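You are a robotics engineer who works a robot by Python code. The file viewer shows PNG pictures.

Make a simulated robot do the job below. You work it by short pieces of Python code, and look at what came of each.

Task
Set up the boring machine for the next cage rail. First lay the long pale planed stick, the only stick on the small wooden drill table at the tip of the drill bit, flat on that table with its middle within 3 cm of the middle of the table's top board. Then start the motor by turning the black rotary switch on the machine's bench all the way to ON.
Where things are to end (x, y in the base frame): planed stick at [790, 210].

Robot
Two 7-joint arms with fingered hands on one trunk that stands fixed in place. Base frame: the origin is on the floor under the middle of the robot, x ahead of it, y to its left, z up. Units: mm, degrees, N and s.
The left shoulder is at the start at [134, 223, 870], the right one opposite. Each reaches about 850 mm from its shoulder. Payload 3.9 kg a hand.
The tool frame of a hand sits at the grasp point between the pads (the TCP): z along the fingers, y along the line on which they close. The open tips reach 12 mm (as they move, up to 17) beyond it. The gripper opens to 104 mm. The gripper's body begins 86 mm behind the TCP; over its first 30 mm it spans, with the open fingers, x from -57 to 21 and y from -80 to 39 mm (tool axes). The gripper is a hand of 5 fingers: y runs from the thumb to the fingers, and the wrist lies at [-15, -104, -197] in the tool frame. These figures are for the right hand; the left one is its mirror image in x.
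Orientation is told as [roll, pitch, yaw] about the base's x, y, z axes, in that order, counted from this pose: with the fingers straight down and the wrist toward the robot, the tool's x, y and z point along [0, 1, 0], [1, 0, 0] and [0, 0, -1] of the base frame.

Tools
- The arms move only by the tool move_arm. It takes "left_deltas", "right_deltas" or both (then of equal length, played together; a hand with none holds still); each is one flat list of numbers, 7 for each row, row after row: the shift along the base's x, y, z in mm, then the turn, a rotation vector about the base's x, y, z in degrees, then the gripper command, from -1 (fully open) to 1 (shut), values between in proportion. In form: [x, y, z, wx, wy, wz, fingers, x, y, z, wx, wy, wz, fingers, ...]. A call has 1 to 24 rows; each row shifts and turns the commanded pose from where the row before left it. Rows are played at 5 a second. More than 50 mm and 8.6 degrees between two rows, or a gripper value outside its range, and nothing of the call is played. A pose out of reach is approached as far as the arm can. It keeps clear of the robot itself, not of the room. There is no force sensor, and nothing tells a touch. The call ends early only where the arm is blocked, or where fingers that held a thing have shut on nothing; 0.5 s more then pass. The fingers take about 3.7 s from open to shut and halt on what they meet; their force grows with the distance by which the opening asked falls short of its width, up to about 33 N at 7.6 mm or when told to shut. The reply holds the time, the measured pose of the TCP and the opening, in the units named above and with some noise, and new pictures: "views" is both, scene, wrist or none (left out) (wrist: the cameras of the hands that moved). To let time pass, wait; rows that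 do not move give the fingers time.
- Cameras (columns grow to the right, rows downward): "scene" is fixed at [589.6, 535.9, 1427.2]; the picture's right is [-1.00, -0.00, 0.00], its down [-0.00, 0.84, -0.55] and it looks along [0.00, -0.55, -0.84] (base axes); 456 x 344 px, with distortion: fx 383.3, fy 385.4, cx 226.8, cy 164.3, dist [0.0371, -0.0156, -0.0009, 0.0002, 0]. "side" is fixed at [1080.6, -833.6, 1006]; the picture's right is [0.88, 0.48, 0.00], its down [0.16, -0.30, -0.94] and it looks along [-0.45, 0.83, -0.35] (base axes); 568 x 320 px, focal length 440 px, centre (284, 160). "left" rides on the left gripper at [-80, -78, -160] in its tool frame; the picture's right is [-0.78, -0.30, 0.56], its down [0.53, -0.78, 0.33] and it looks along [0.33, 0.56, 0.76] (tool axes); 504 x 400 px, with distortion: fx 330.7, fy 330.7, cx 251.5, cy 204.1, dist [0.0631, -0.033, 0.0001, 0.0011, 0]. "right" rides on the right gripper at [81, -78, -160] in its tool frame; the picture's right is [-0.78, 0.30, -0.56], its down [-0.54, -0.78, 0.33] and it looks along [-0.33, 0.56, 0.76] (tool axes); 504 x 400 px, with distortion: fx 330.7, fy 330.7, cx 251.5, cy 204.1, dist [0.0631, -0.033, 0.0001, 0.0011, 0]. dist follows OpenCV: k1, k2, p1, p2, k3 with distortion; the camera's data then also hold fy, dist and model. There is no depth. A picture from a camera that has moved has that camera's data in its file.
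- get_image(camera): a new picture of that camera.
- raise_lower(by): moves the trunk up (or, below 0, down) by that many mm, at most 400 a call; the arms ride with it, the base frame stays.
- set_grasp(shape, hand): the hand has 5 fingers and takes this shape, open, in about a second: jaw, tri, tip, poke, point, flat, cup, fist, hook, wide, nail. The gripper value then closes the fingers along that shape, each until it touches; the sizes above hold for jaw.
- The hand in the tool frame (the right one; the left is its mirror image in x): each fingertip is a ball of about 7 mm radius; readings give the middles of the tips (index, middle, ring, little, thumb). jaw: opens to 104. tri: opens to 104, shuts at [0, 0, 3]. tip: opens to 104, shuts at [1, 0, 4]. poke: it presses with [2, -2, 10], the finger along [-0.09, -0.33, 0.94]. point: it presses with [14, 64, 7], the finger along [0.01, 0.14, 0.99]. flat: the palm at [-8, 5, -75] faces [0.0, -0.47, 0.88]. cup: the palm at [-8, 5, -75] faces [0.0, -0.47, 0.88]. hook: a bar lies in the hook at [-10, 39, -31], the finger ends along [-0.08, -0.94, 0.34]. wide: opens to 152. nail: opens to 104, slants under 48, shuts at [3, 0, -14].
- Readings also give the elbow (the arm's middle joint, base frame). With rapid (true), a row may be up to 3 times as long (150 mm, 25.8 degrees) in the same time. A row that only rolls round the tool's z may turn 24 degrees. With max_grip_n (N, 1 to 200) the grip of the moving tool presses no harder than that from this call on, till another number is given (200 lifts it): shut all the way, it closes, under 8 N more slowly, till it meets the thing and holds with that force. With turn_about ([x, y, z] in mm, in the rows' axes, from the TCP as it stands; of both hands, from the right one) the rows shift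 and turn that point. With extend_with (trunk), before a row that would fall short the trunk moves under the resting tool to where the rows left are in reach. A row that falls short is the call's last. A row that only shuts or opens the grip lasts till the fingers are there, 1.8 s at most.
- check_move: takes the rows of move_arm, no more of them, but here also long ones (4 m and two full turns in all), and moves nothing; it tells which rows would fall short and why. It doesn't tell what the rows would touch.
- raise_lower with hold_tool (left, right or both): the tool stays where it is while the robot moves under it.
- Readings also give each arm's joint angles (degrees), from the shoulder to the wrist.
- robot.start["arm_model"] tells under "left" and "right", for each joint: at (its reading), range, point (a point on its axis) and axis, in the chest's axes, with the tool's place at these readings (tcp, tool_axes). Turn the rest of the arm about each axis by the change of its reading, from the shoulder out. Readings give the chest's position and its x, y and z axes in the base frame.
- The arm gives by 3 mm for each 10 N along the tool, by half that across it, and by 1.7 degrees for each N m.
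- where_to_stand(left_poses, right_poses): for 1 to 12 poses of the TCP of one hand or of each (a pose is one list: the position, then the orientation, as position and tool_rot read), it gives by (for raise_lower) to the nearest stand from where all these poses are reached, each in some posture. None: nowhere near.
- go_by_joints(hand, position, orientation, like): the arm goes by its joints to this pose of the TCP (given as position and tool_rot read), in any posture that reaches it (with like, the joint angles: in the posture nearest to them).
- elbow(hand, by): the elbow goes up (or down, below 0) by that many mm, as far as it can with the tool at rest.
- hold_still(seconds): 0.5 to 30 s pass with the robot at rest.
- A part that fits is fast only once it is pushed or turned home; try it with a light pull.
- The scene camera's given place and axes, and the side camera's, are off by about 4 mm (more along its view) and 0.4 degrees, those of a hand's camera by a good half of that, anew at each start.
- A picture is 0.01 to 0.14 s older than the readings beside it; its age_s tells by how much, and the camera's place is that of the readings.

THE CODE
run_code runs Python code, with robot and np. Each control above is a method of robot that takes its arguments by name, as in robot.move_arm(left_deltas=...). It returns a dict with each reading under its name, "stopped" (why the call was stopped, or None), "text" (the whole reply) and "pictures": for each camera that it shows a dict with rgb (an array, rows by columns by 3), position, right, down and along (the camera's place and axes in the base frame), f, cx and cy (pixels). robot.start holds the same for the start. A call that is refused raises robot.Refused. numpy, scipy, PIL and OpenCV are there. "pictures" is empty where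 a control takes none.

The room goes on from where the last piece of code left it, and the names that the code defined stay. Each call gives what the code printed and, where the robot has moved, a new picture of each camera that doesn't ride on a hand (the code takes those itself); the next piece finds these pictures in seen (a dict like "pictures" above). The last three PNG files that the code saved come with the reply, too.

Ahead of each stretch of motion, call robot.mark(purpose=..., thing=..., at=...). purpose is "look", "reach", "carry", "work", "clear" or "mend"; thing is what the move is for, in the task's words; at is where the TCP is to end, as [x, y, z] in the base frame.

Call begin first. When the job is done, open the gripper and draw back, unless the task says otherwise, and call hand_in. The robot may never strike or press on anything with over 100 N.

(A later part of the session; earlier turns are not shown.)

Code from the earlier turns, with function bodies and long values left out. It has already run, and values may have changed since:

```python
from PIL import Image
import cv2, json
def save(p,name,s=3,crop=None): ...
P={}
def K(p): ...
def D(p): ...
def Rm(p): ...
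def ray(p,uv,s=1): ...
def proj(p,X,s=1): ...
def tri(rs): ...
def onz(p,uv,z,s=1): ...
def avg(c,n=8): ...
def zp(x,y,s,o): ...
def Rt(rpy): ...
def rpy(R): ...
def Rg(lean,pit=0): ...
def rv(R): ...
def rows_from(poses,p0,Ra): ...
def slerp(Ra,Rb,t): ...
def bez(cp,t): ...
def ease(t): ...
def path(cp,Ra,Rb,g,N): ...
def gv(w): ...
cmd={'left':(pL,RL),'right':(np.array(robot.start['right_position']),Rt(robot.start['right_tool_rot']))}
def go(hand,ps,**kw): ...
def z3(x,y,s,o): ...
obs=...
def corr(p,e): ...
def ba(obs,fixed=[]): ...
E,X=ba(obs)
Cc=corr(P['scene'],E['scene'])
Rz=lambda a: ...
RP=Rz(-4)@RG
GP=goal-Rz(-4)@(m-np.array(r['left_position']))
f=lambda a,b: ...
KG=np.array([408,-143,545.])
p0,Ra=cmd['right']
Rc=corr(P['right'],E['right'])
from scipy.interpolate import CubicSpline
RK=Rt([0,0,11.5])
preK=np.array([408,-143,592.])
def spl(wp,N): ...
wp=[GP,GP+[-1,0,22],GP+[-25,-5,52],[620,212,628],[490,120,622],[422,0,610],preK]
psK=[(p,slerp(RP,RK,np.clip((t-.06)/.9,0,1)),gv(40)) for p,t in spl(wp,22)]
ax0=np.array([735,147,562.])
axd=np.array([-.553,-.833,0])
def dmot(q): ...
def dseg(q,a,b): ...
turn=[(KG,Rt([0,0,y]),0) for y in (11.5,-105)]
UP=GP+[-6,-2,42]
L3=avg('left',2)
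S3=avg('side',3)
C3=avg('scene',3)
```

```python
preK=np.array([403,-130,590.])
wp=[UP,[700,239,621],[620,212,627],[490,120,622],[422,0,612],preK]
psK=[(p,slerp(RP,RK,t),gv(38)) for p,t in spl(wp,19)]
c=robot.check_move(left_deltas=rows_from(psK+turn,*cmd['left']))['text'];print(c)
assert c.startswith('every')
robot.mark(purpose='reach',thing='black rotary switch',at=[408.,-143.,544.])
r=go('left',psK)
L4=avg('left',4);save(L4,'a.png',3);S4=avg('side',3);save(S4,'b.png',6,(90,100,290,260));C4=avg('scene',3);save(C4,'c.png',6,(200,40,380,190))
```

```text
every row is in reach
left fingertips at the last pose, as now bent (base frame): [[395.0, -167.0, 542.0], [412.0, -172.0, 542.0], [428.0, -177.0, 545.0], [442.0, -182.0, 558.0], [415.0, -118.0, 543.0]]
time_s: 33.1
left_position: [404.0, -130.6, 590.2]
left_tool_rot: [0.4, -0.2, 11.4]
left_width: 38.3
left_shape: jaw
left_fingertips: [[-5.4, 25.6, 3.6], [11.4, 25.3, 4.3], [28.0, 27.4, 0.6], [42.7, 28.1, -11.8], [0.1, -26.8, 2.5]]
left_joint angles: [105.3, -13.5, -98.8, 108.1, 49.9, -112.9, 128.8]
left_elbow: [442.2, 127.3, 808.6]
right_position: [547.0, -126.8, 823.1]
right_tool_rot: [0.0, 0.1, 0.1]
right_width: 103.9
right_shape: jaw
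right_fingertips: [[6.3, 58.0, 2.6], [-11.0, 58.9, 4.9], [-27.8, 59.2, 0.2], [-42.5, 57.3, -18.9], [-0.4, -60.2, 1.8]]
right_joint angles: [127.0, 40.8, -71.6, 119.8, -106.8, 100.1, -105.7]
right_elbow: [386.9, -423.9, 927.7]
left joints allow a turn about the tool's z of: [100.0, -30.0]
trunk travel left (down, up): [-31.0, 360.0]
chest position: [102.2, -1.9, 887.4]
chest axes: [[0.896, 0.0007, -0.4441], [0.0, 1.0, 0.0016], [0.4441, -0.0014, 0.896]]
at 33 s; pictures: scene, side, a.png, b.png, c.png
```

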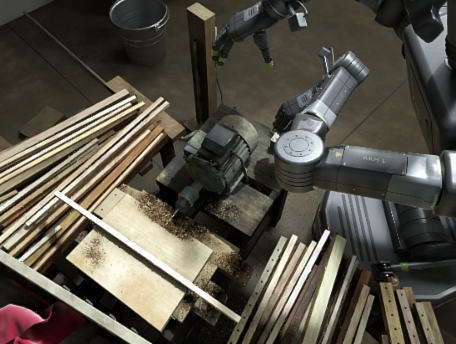

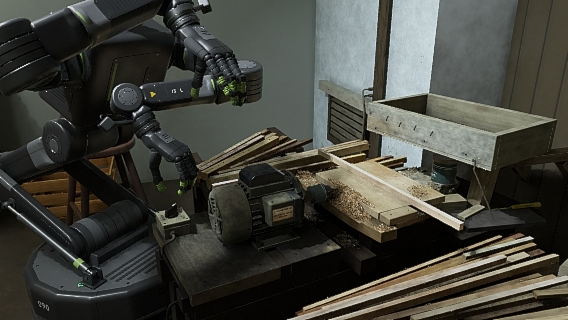

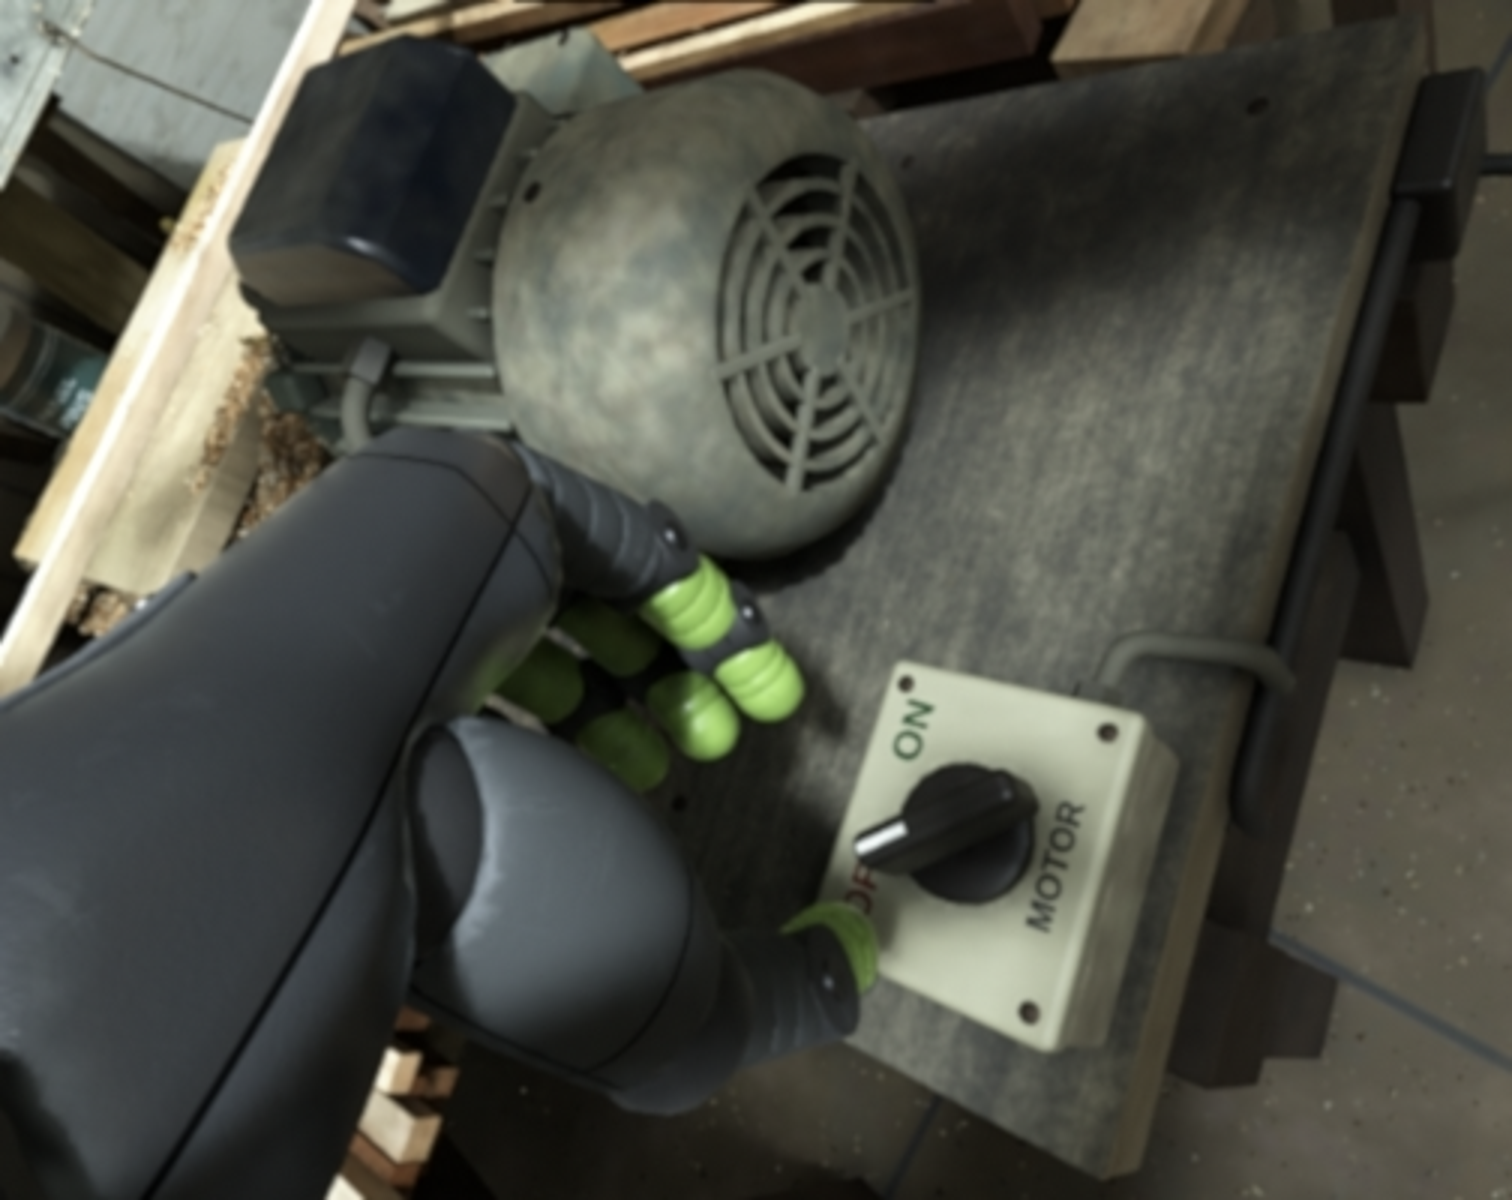

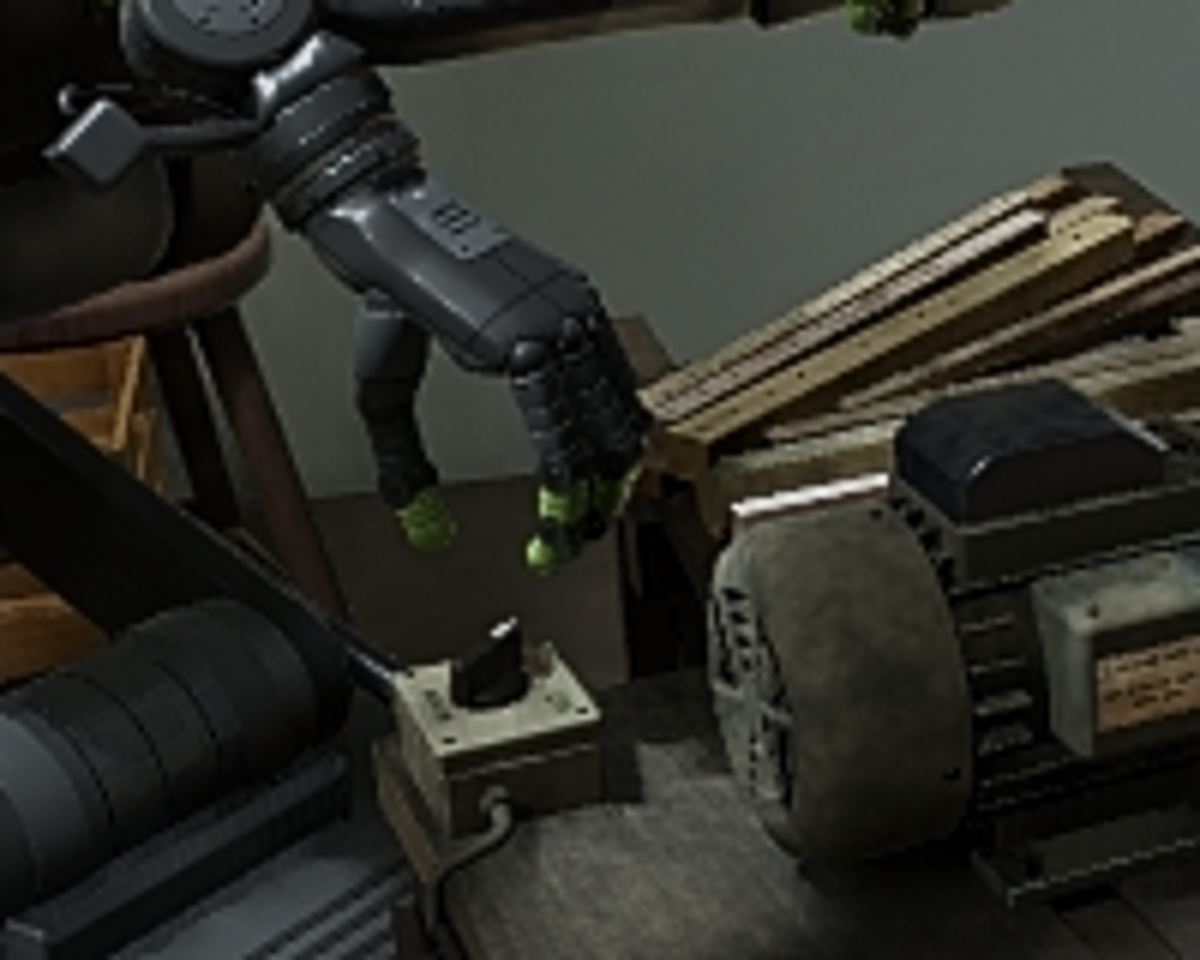

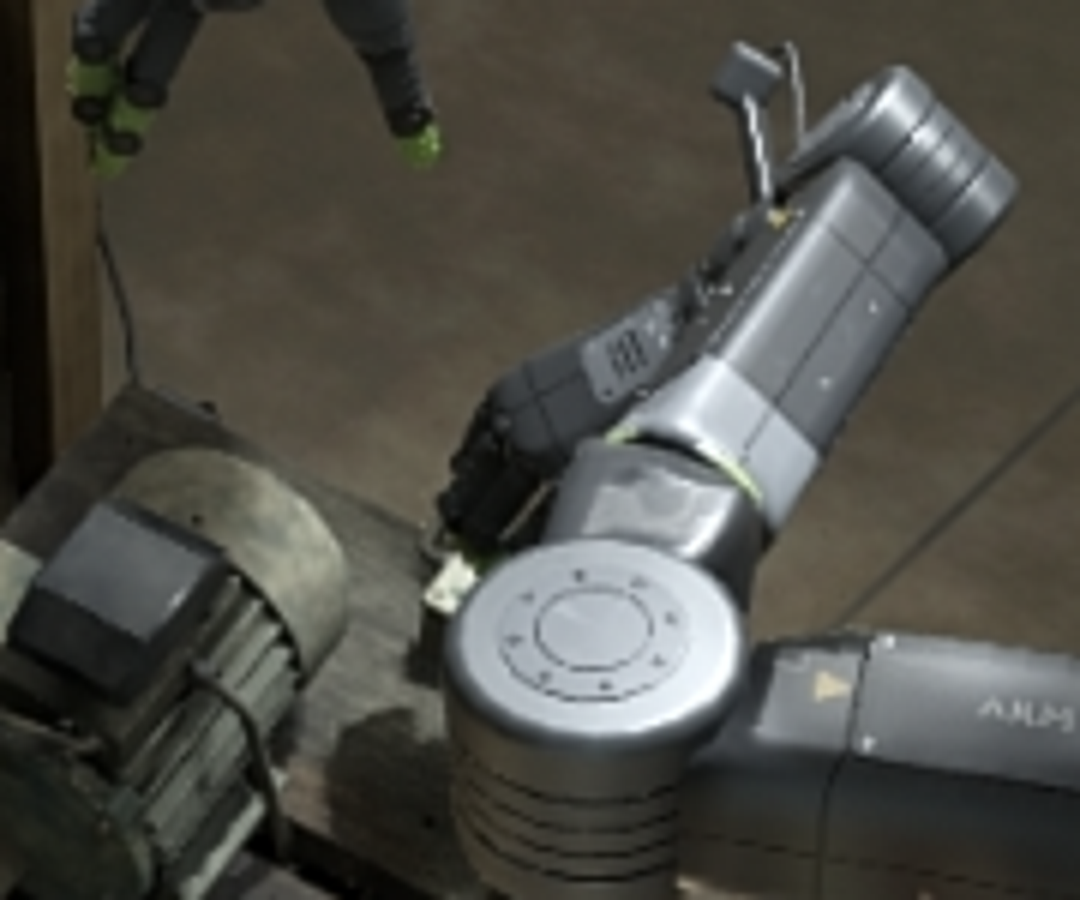

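```python
obs2=obs+[('s1','left',L4,(1108,732)),('s2','left',L4,(1029,1012)),('s3','left',L4,(906,683)),
 ('w','left',L4,(882,838)),('w','side',P['side'],z3(403,178,12,(140,190))),('w','scene',P['scene'],z3(408,318,12,(255,110)))]
E,X=ba(obs2)
Lc=corr(L4,E['left']);Sc=corr(P['side'],E['side']);Cc=corr(P['scene'],E['scene'])
KC=(X['s2']+X['s3'])/2;print(KC)
zt=X['w'][2]
for uv in [(858,848),(905,828),(1003,783)]: print(onz(Lc,uv,zt,3)-KC)
print('ON',np.degrees(np.arctan2(*(onz(Lc,(914,729),KC[2],3)-KC)[[1,0]])))
im=np.clip((L4['rgb']/255)**0.55*255,0,255).astype(np.uint8);im=cv2.resize(im,None,fx=10,fy=10,interpolation=cv2.INTER_CUBIC)
for h,rad,col in [(0,17,(255,0,0)),(6,17,(0,255,0)),(zt-KC[2],0,(0,0,255))]:
    for t in np.radians(np.arange(0,360,15)):
        q=proj(Lc,KC+[rad*np.cos(t),rad*np.sin(t),h],10)[0];cv2.circle(im,tuple(int(x) for x in q),3,col,-1)
Image.fromarray(im[2150:3550,2600:4000]).save('a.png')
```

```text
rms 0.5865053337976414
{'scene': array([ 2.4,  1.3, -3.1,  0.1, -0.3,  0.1]), 'side': array([-0.4,  0.1, -1.8, -0. , -0.1,  0.2]), 'left': array([-0.7, -1.7,  1.1, -0.1, -0.1,  0.1]), 'right': array([ 0.4,  0. ,  2.8,  0.1, -0. , -0. ])}
A [616.6 209.  547.6] [1.4 1.2 3. ]
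B [723.2 385.2 551.3] [1.5 1.3 3.1]
C [961.5 227.9 550. ] [1.3 1.3 2.4]
D [845.4  57.4 548.9] [1.1 1.2 2.3]
SL [627.6 260.2 564.2] [1.4 1.2 3. ]
SR [1080.8  -59.1  566.7] [1.7 1.7 2.3]
h1 [870.9  59.6 552. ] [1.2 1.2 2.4]
h2 [898.5 101.9 551.7] [1.3 1.1 2.6]
s1 [ 421.  -182.4  526.6] [1.3 1.1 2.7]
s2 [ 368.3 -148.1  526.8] [1.2 1.3 3. ]
s3 [ 449.8 -138.3  526.9] [1.4 1.2 2.6]
w [ 406.4 -132.9  548.9] [1.2 1.3 2.7]
[ 409.  -143.2  526.8]
[-3.1 16.7 22. ]
[-2.   4.3 22. ]
[  1.  -19.8  22. ]
ON 11.556998485375537
at 33 s; pictures: a.png
```

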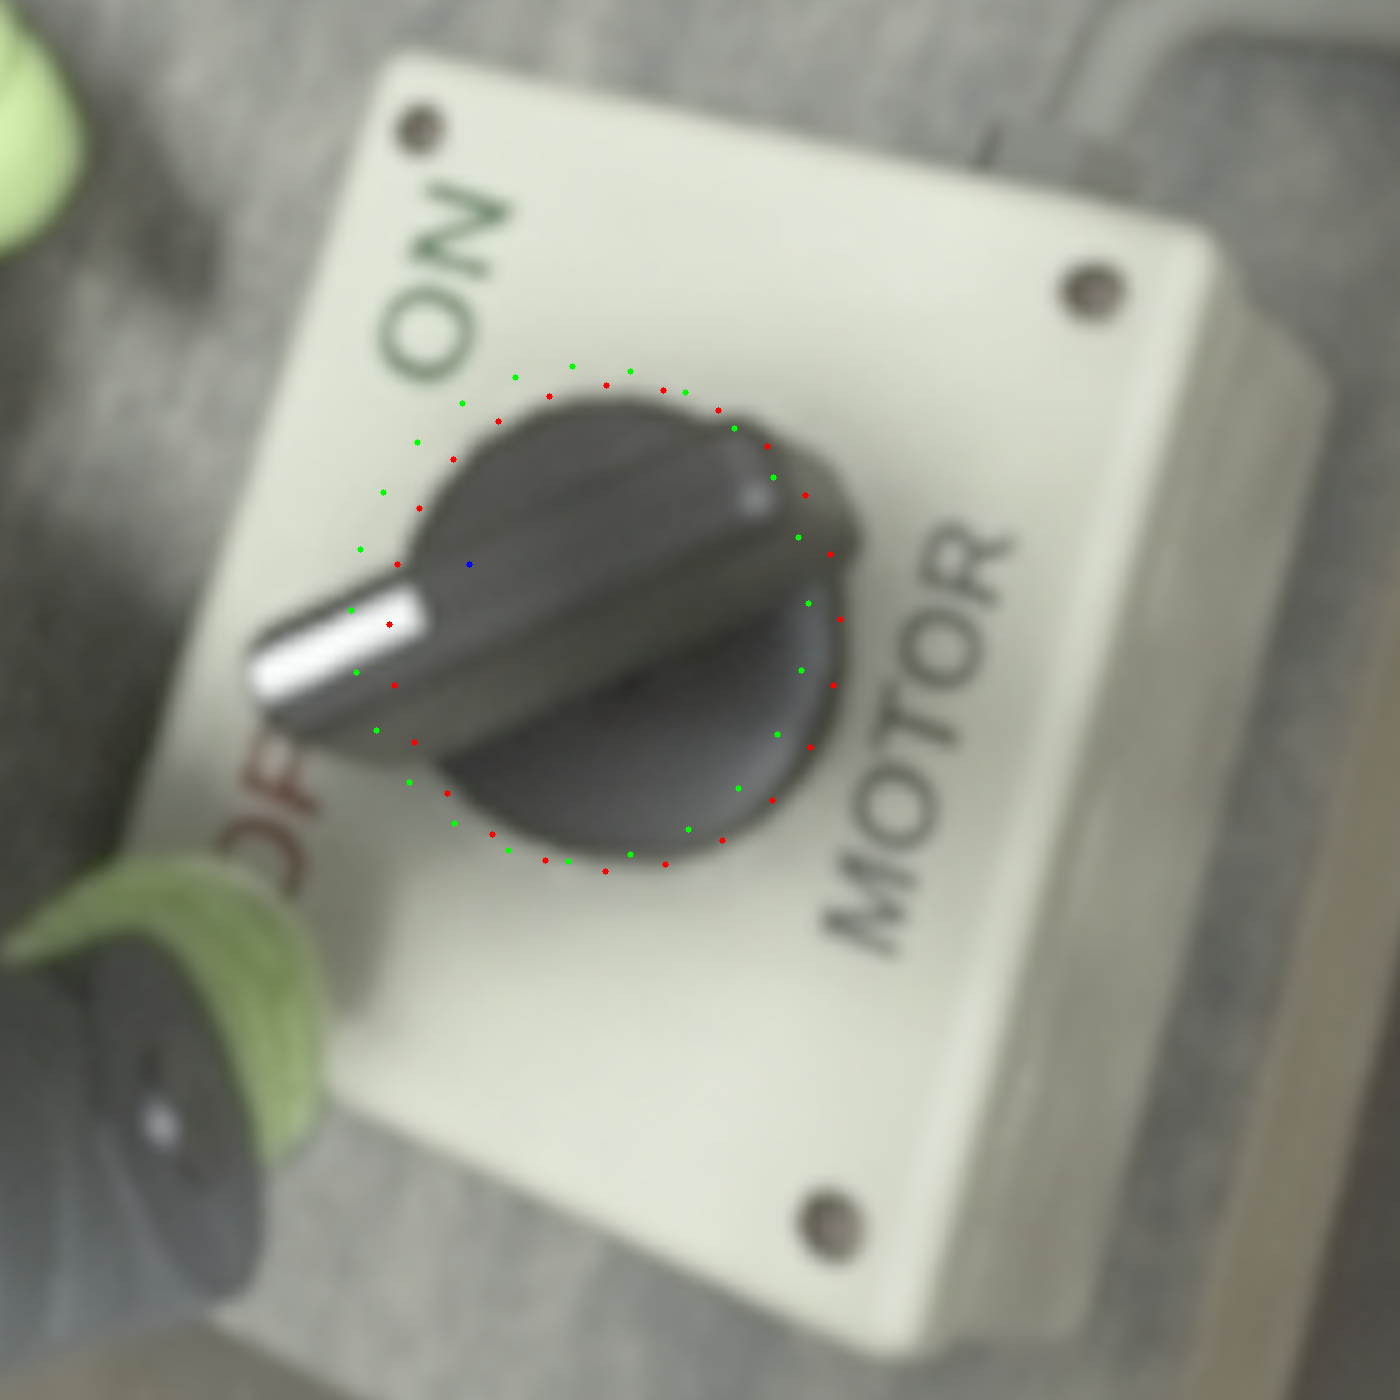

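```python
KG=np.array([408.2,-142.8,543.])
robot.mark(purpose='reach',thing='black rotary switch',at=[float(x) for x in KG])
r=go('left',path([preK,KG+[0,0,28],KG],RK,RK,gv(38),5)+[(KG,RK,1)],max_grip_n=30)
L5=avg('left',3);save(L5,'a.png',6,(190,170,420,380));S5=avg('side',3);save(S5,'b.png',10,(125,160,225,250))
print(robot.check_move(left_deltas=rows_from([(KG,Rt([0,0,y]),1) for y in np.arange(5,-106,-6)],*cmd['left']))['text'])
```

```text
time_s: 36.4
left_position: [407.2, -145.9, 544.8]
left_tool_rot: [0.3, 0.0, 11.4]
left_width: 6.0
left_shape: jaw
left_fingertips: [[-5.9, 7.2, 3.1], [11.4, 9.1, 4.2], [27.9, 4.4, 0.0], [41.7, 5.6, -12.0], [-0.8, -12.0, 2.6]]
left_joint angles: [93.2, -13.5, -99.0, 102.0, 36.5, -113.4, 121.4]
left_elbow: [420.7, 126.4, 744.4]
right_position: [546.8, -126.9, 823.4]
right_tool_rot: [0.0, 0.2, 0.1]
right_width: 103.9
right_shape: jaw
right_fingertips: [[6.3, 58.0, 2.6], [-11.0, 58.9, 4.9], [-27.8, 59.2, 0.2], [-42.5, 57.3, -18.9], [-0.4, -60.2, 1.8]]
right_joint angles: [127.1, 40.7, -71.6, 119.7, -106.8, 100.1, -105.8]
right_elbow: [387.9, -421.5, 922.3]
left joints allow a turn about the tool's z of: [100.0, -30.0]
trunk travel left (down, up): [-31.0, 360.0]
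chest position: [101.7, -1.9, 887.3]
chest axes: [[0.8961, 0.0006, -0.4438], [0.0001, 1.0, 0.0015], [0.4438, -0.0014, 0.8961]]
every row is in reach
left fingertips at the last pose, as now bent (base frame): [[401.0, -149.0, 541.0], [417.0, -155.0, 540.0], [434.0, -154.0, 544.0], [448.0, -159.0, 556.0], [411.0, -132.0, 541.0]]
at 36 s; pictures: scene, side, a.png, b.png
```

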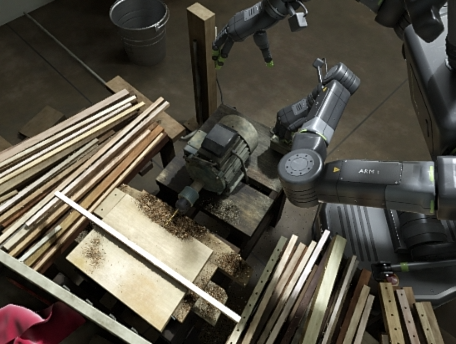

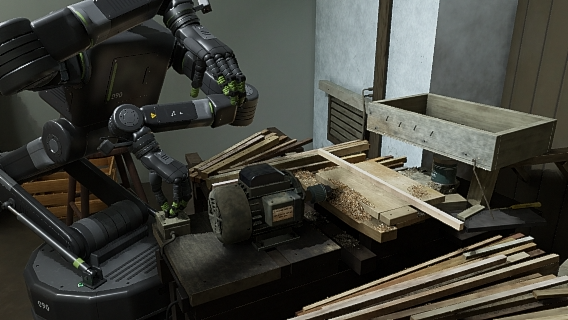

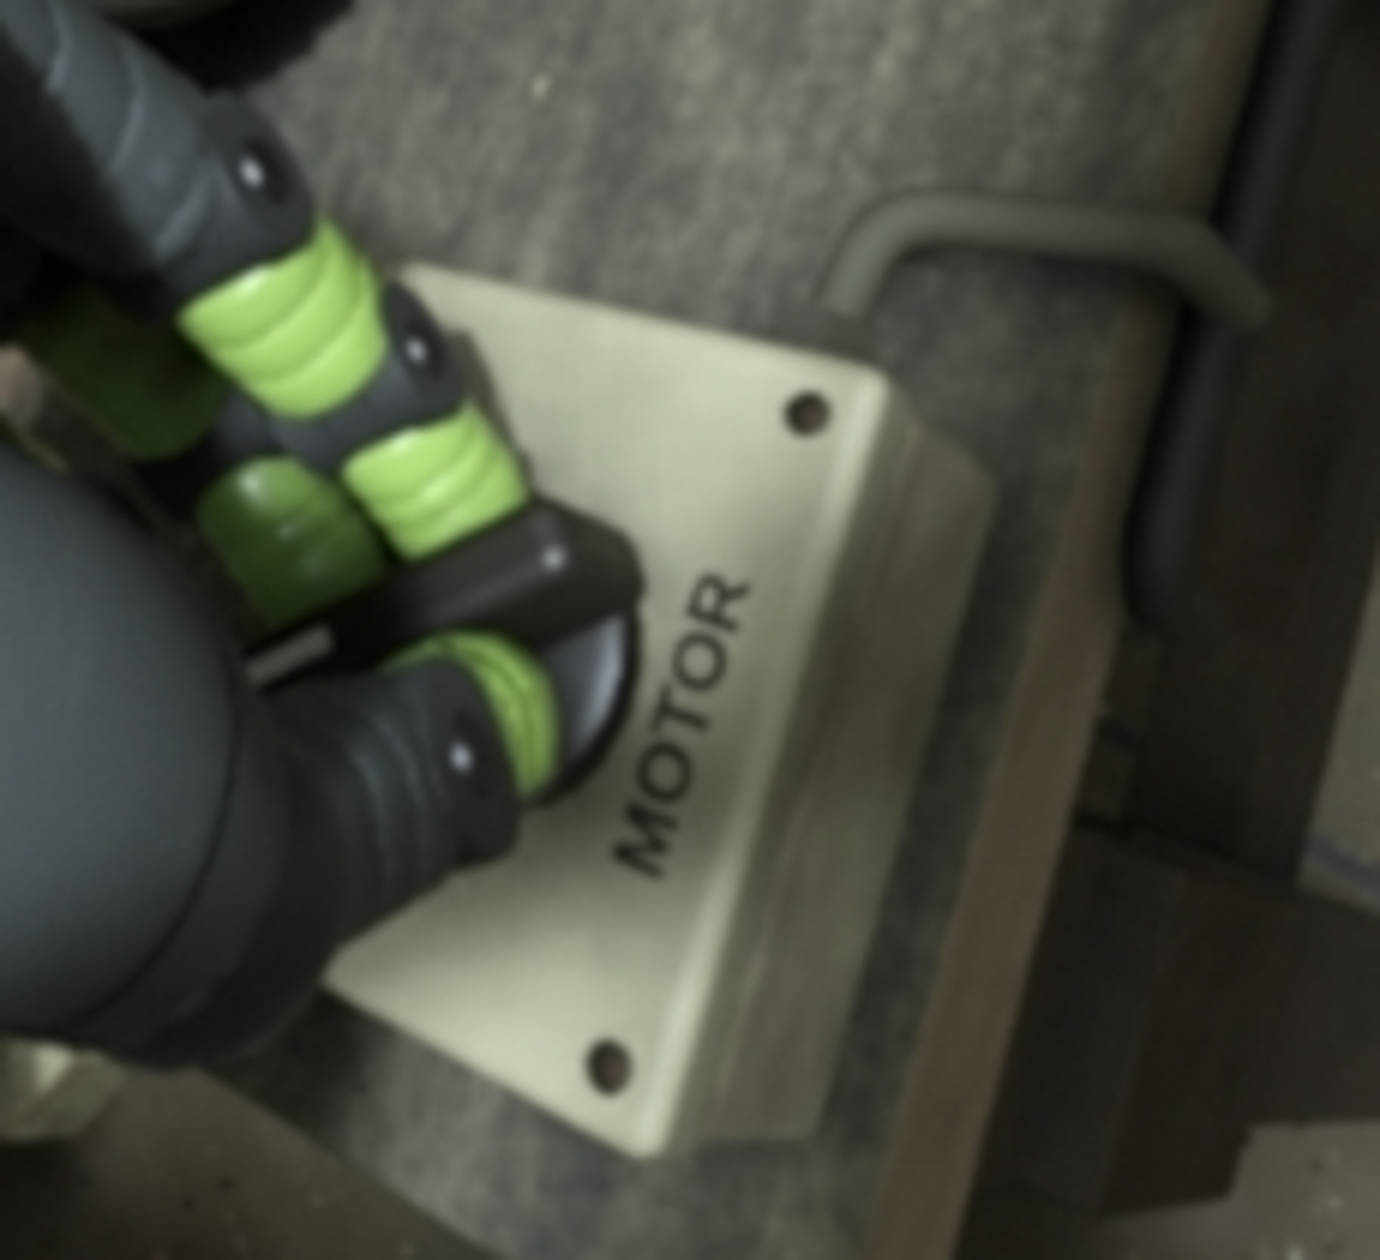

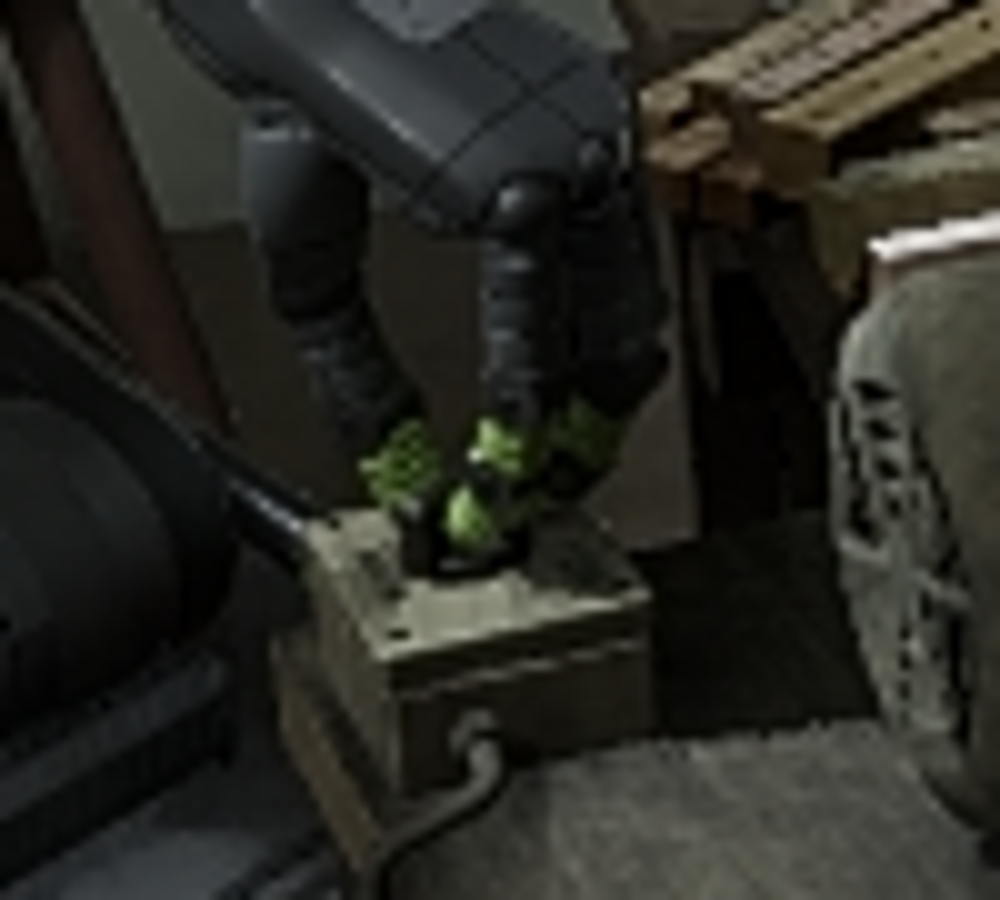

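```python
robot.mark(purpose='work',thing='black rotary switch',at=[float(x) for x in KG])
RE=Rt([0,0,-80])
r=go('left',path([KG,KG],RK,RE,1,15))
L6=avg('left',3);save(L6,'a.png',6,(190,170,420,380));S6=avg('side',3);save(S6,'b.png',10,(125,160,225,250));save(L6,'c.png',2)
```

```text
time_s: 39.9
left_position: [406.3, -146.1, 544.9]
left_tool_rot: [-0.1, -0.7, -80.1]
left_width: 2.6
left_shape: jaw
left_fingertips: [[-4.9, 8.0, 4.0], [9.7, 6.8, 4.1], [27.8, 2.2, 0.2], [43.3, 4.6, -11.7], [-1.5, -9.8, 2.2]]
left_joint angles: [98.8, 10.3, -97.9, 110.3, 53.2, -51.5, 28.3]
left_elbow: [444.1, 263.0, 771.5]
right_position: [545.2, -126.4, 822.6]
right_tool_rot: [0.0, 0.1, 0.1]
right_width: 103.9
right_shape: jaw
right_fingertips: [[6.3, 58.0, 2.6], [-11.0, 58.9, 4.9], [-27.8, 59.2, 0.2], [-42.5, 57.3, -18.9], [-0.4, -60.2, 1.8]]
right_joint angles: [126.8, 40.9, -71.7, 119.8, -106.9, 100.0, -105.8]
right_elbow: [389.7, -424.9, 927.4]
left joints allow a turn about the tool's z of: [140.0, -120.0]
trunk travel left (down, up): [-31.0, 360.0]
chest position: [99.4, -0.4, 887.7]
chest axes: [[0.897, 0.0004, -0.442], [0.0, 1.0, 0.0011], [0.442, -0.001, 0.897]]
at 45 s; pictures: scene, side, a.png, b.png, c.png
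```

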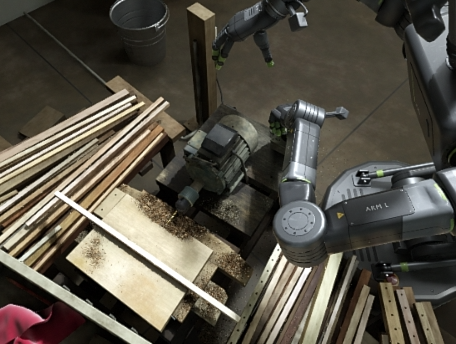

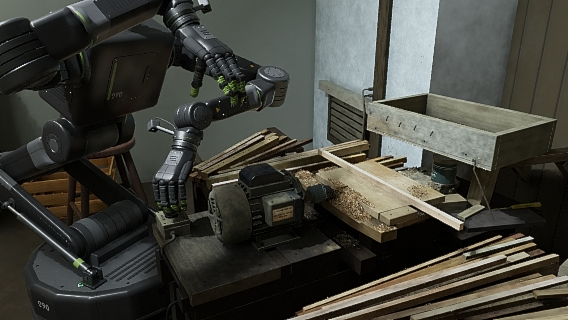

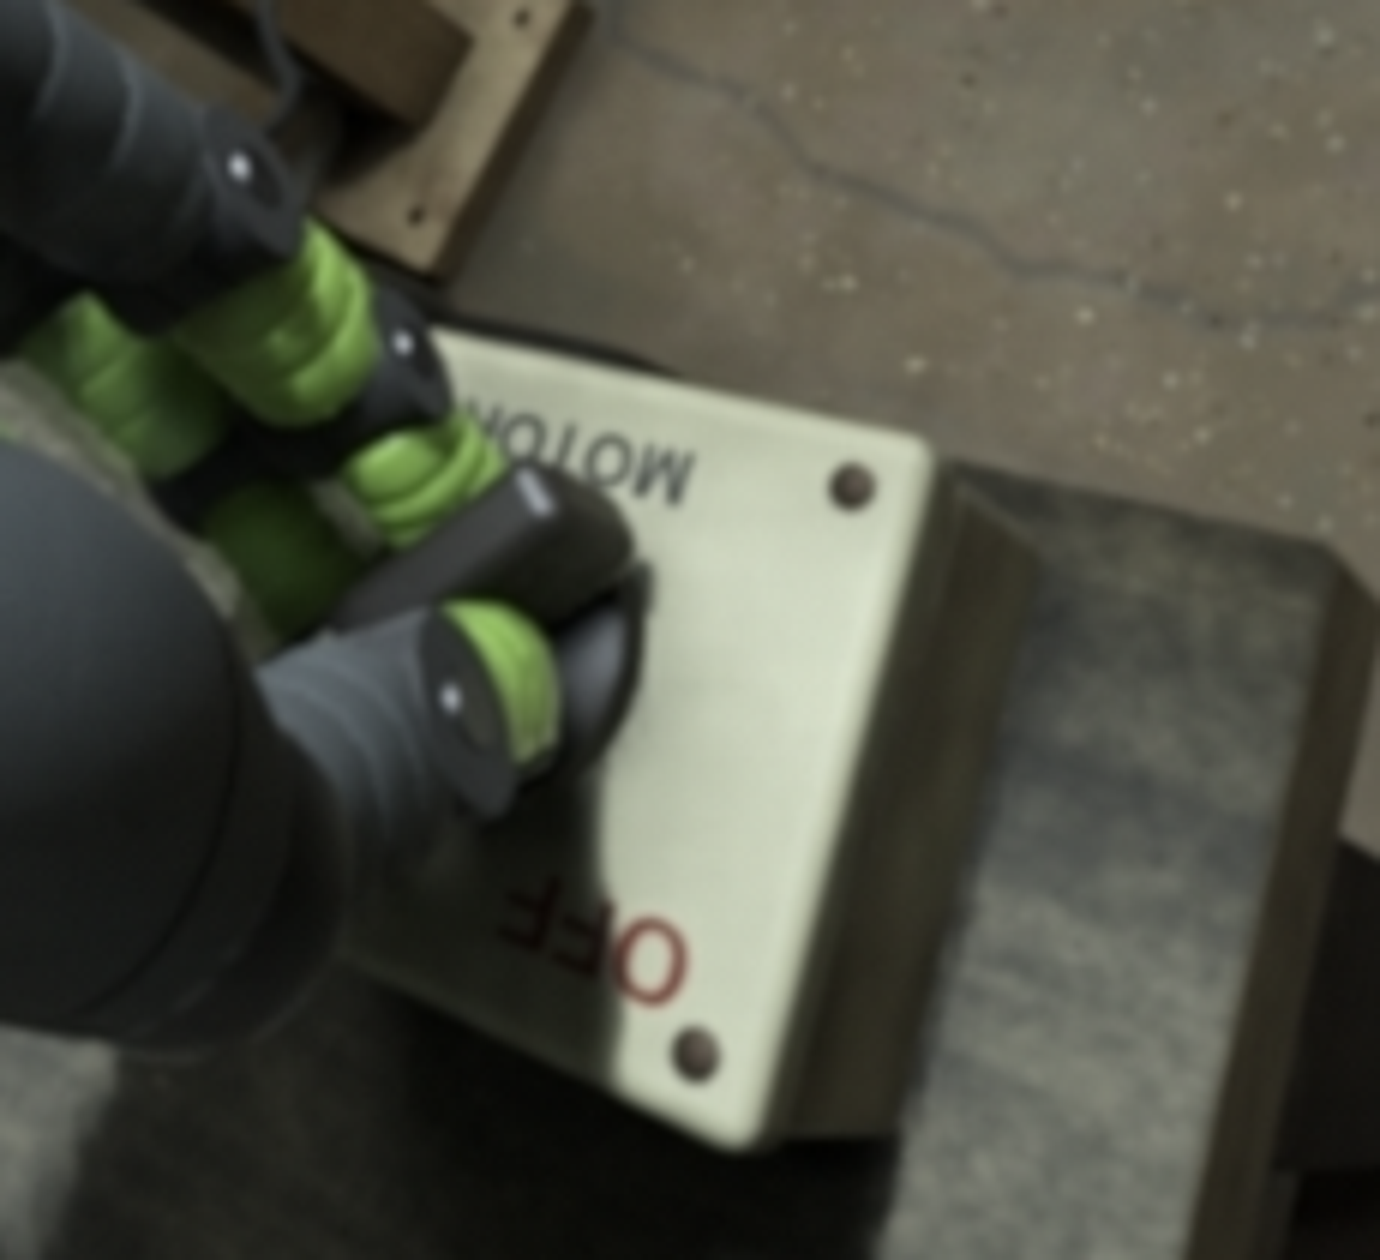

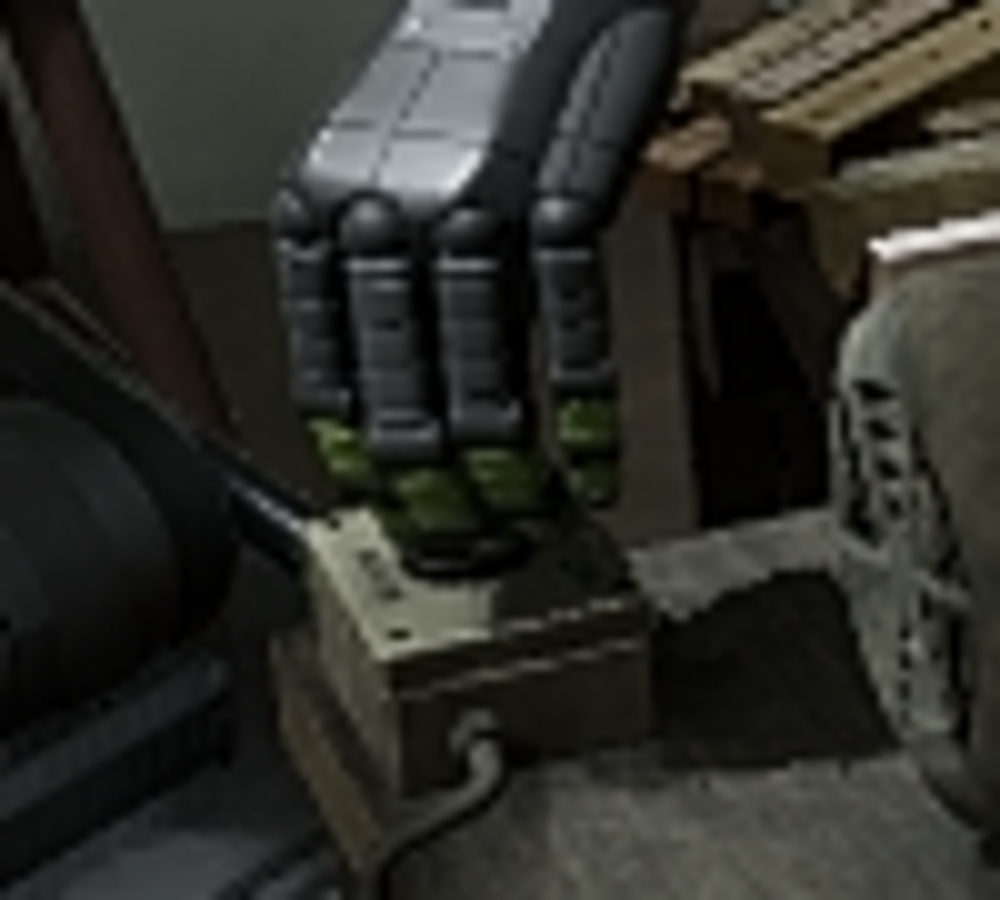

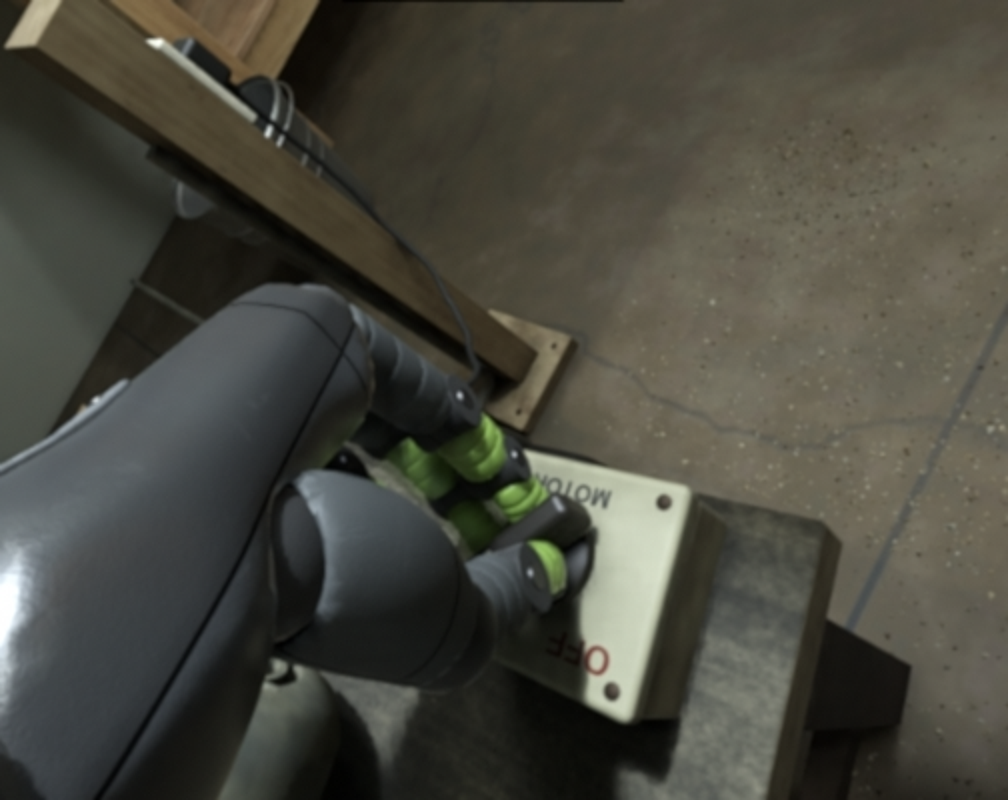

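```python
def ang(L,a,b,z=547,s=6,o=(190,170)):
    Lc=corr(L,E['left']);v=onz(Lc,zp(*a,s,o),z)-onz(Lc,zp(*b,s,o),z);return np.degrees(np.arctan2(v[1],v[0]))
print(ang(L5,(410,560),(535,497)),ang(L5,(440,612),(553,557)),ang(L5,(608,1066),(806,413),527))
print(ang(L6,(335,605),(520,468)),ang(L6,(450,592),(553,512)),ang(L6,(695,1054),(851,486),527))
def gam(L,name,s=12,crop=(220,230,320,320)):
    save({'rgb':np.clip((L['rgb']/255)**0.5*255,0,255)},name,s,crop)
gam(L5,'a.png');gam(L6,'b.png')
```

```text
96.75336837699471 96.68611827591575 147.15733429501566
15.284903930776911 17.194266817386108 57.204792844007734
at 45 s; pictures: a.png, b.png
```

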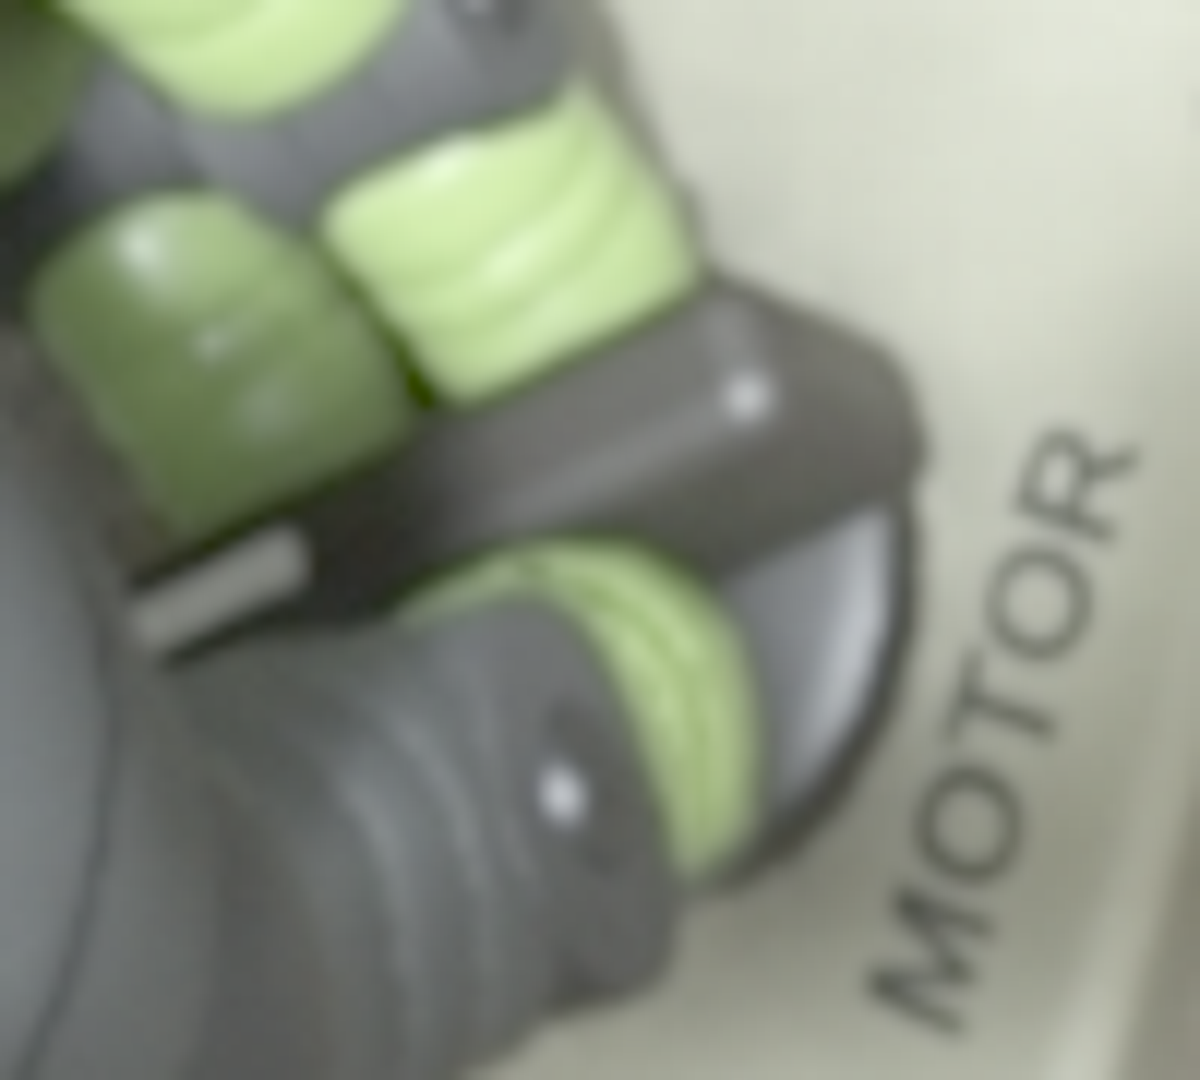

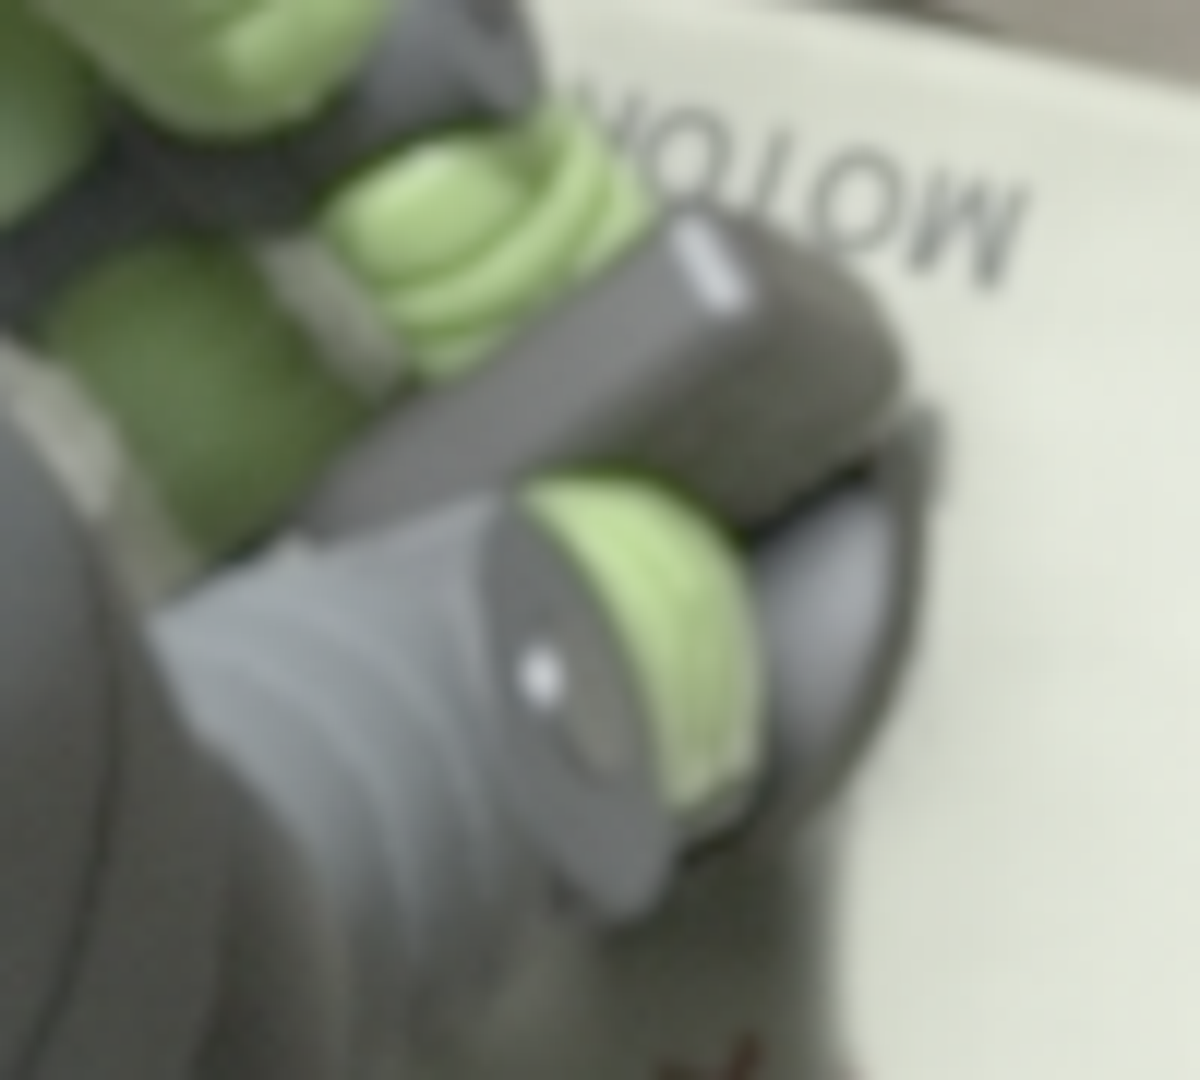

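```python
robot.mark(purpose='work',thing='black rotary switch',at=[float(x) for x in KG])
RE2=Rt([0,0,-94])
r=go('left',path([KG,KG],RE,RE2,1,4))
L7=avg('left',2);gam(L7,'a.png');save(L7,'b.png',6,(190,170,420,380))
```

```text
time_s: 47.4
left_position: [406.5, -146.6, 545.0]
left_tool_rot: [-0.1, -0.5, -93.7]
left_width: 2.4
left_shape: jaw
left_fingertips: [[-4.0, 9.1, 4.2], [9.8, 5.5, 2.5], [27.8, 2.2, 0.2], [43.3, 4.6, -11.7], [-2.8, -9.5, 2.9]]
left_joint angles: [102.0, 9.7, -99.4, 105.6, 69.7, -45.3, 6.1]
left_elbow: [450.4, 260.0, 789.2]
right_position: [545.4, -126.4, 822.5]
right_tool_rot: [0.0, 0.1, 0.1]
right_width: 103.9
right_shape: jaw
right_fingertips: [[6.3, 58.0, 2.6], [-11.0, 58.9, 4.9], [-27.8, 59.2, 0.2], [-42.5, 57.3, -18.9], [-0.4, -60.2, 1.8]]
right_joint angles: [126.8, 40.9, -71.6, 119.8, -106.9, 100.0, -105.8]
right_elbow: [389.7, -424.9, 927.4]
left joints allow a turn about the tool's z of: [120.0, -140.0]
trunk travel left (down, up): [-31.0, 360.0]
chest position: [99.6, -0.3, 887.6]
chest axes: [[0.8969, 0.0005, -0.4421], [-0.0001, 1.0, 0.001], [0.4421, -0.0009, 0.8969]]
at 49 s; pictures: scene, side, a.png, b.png
```

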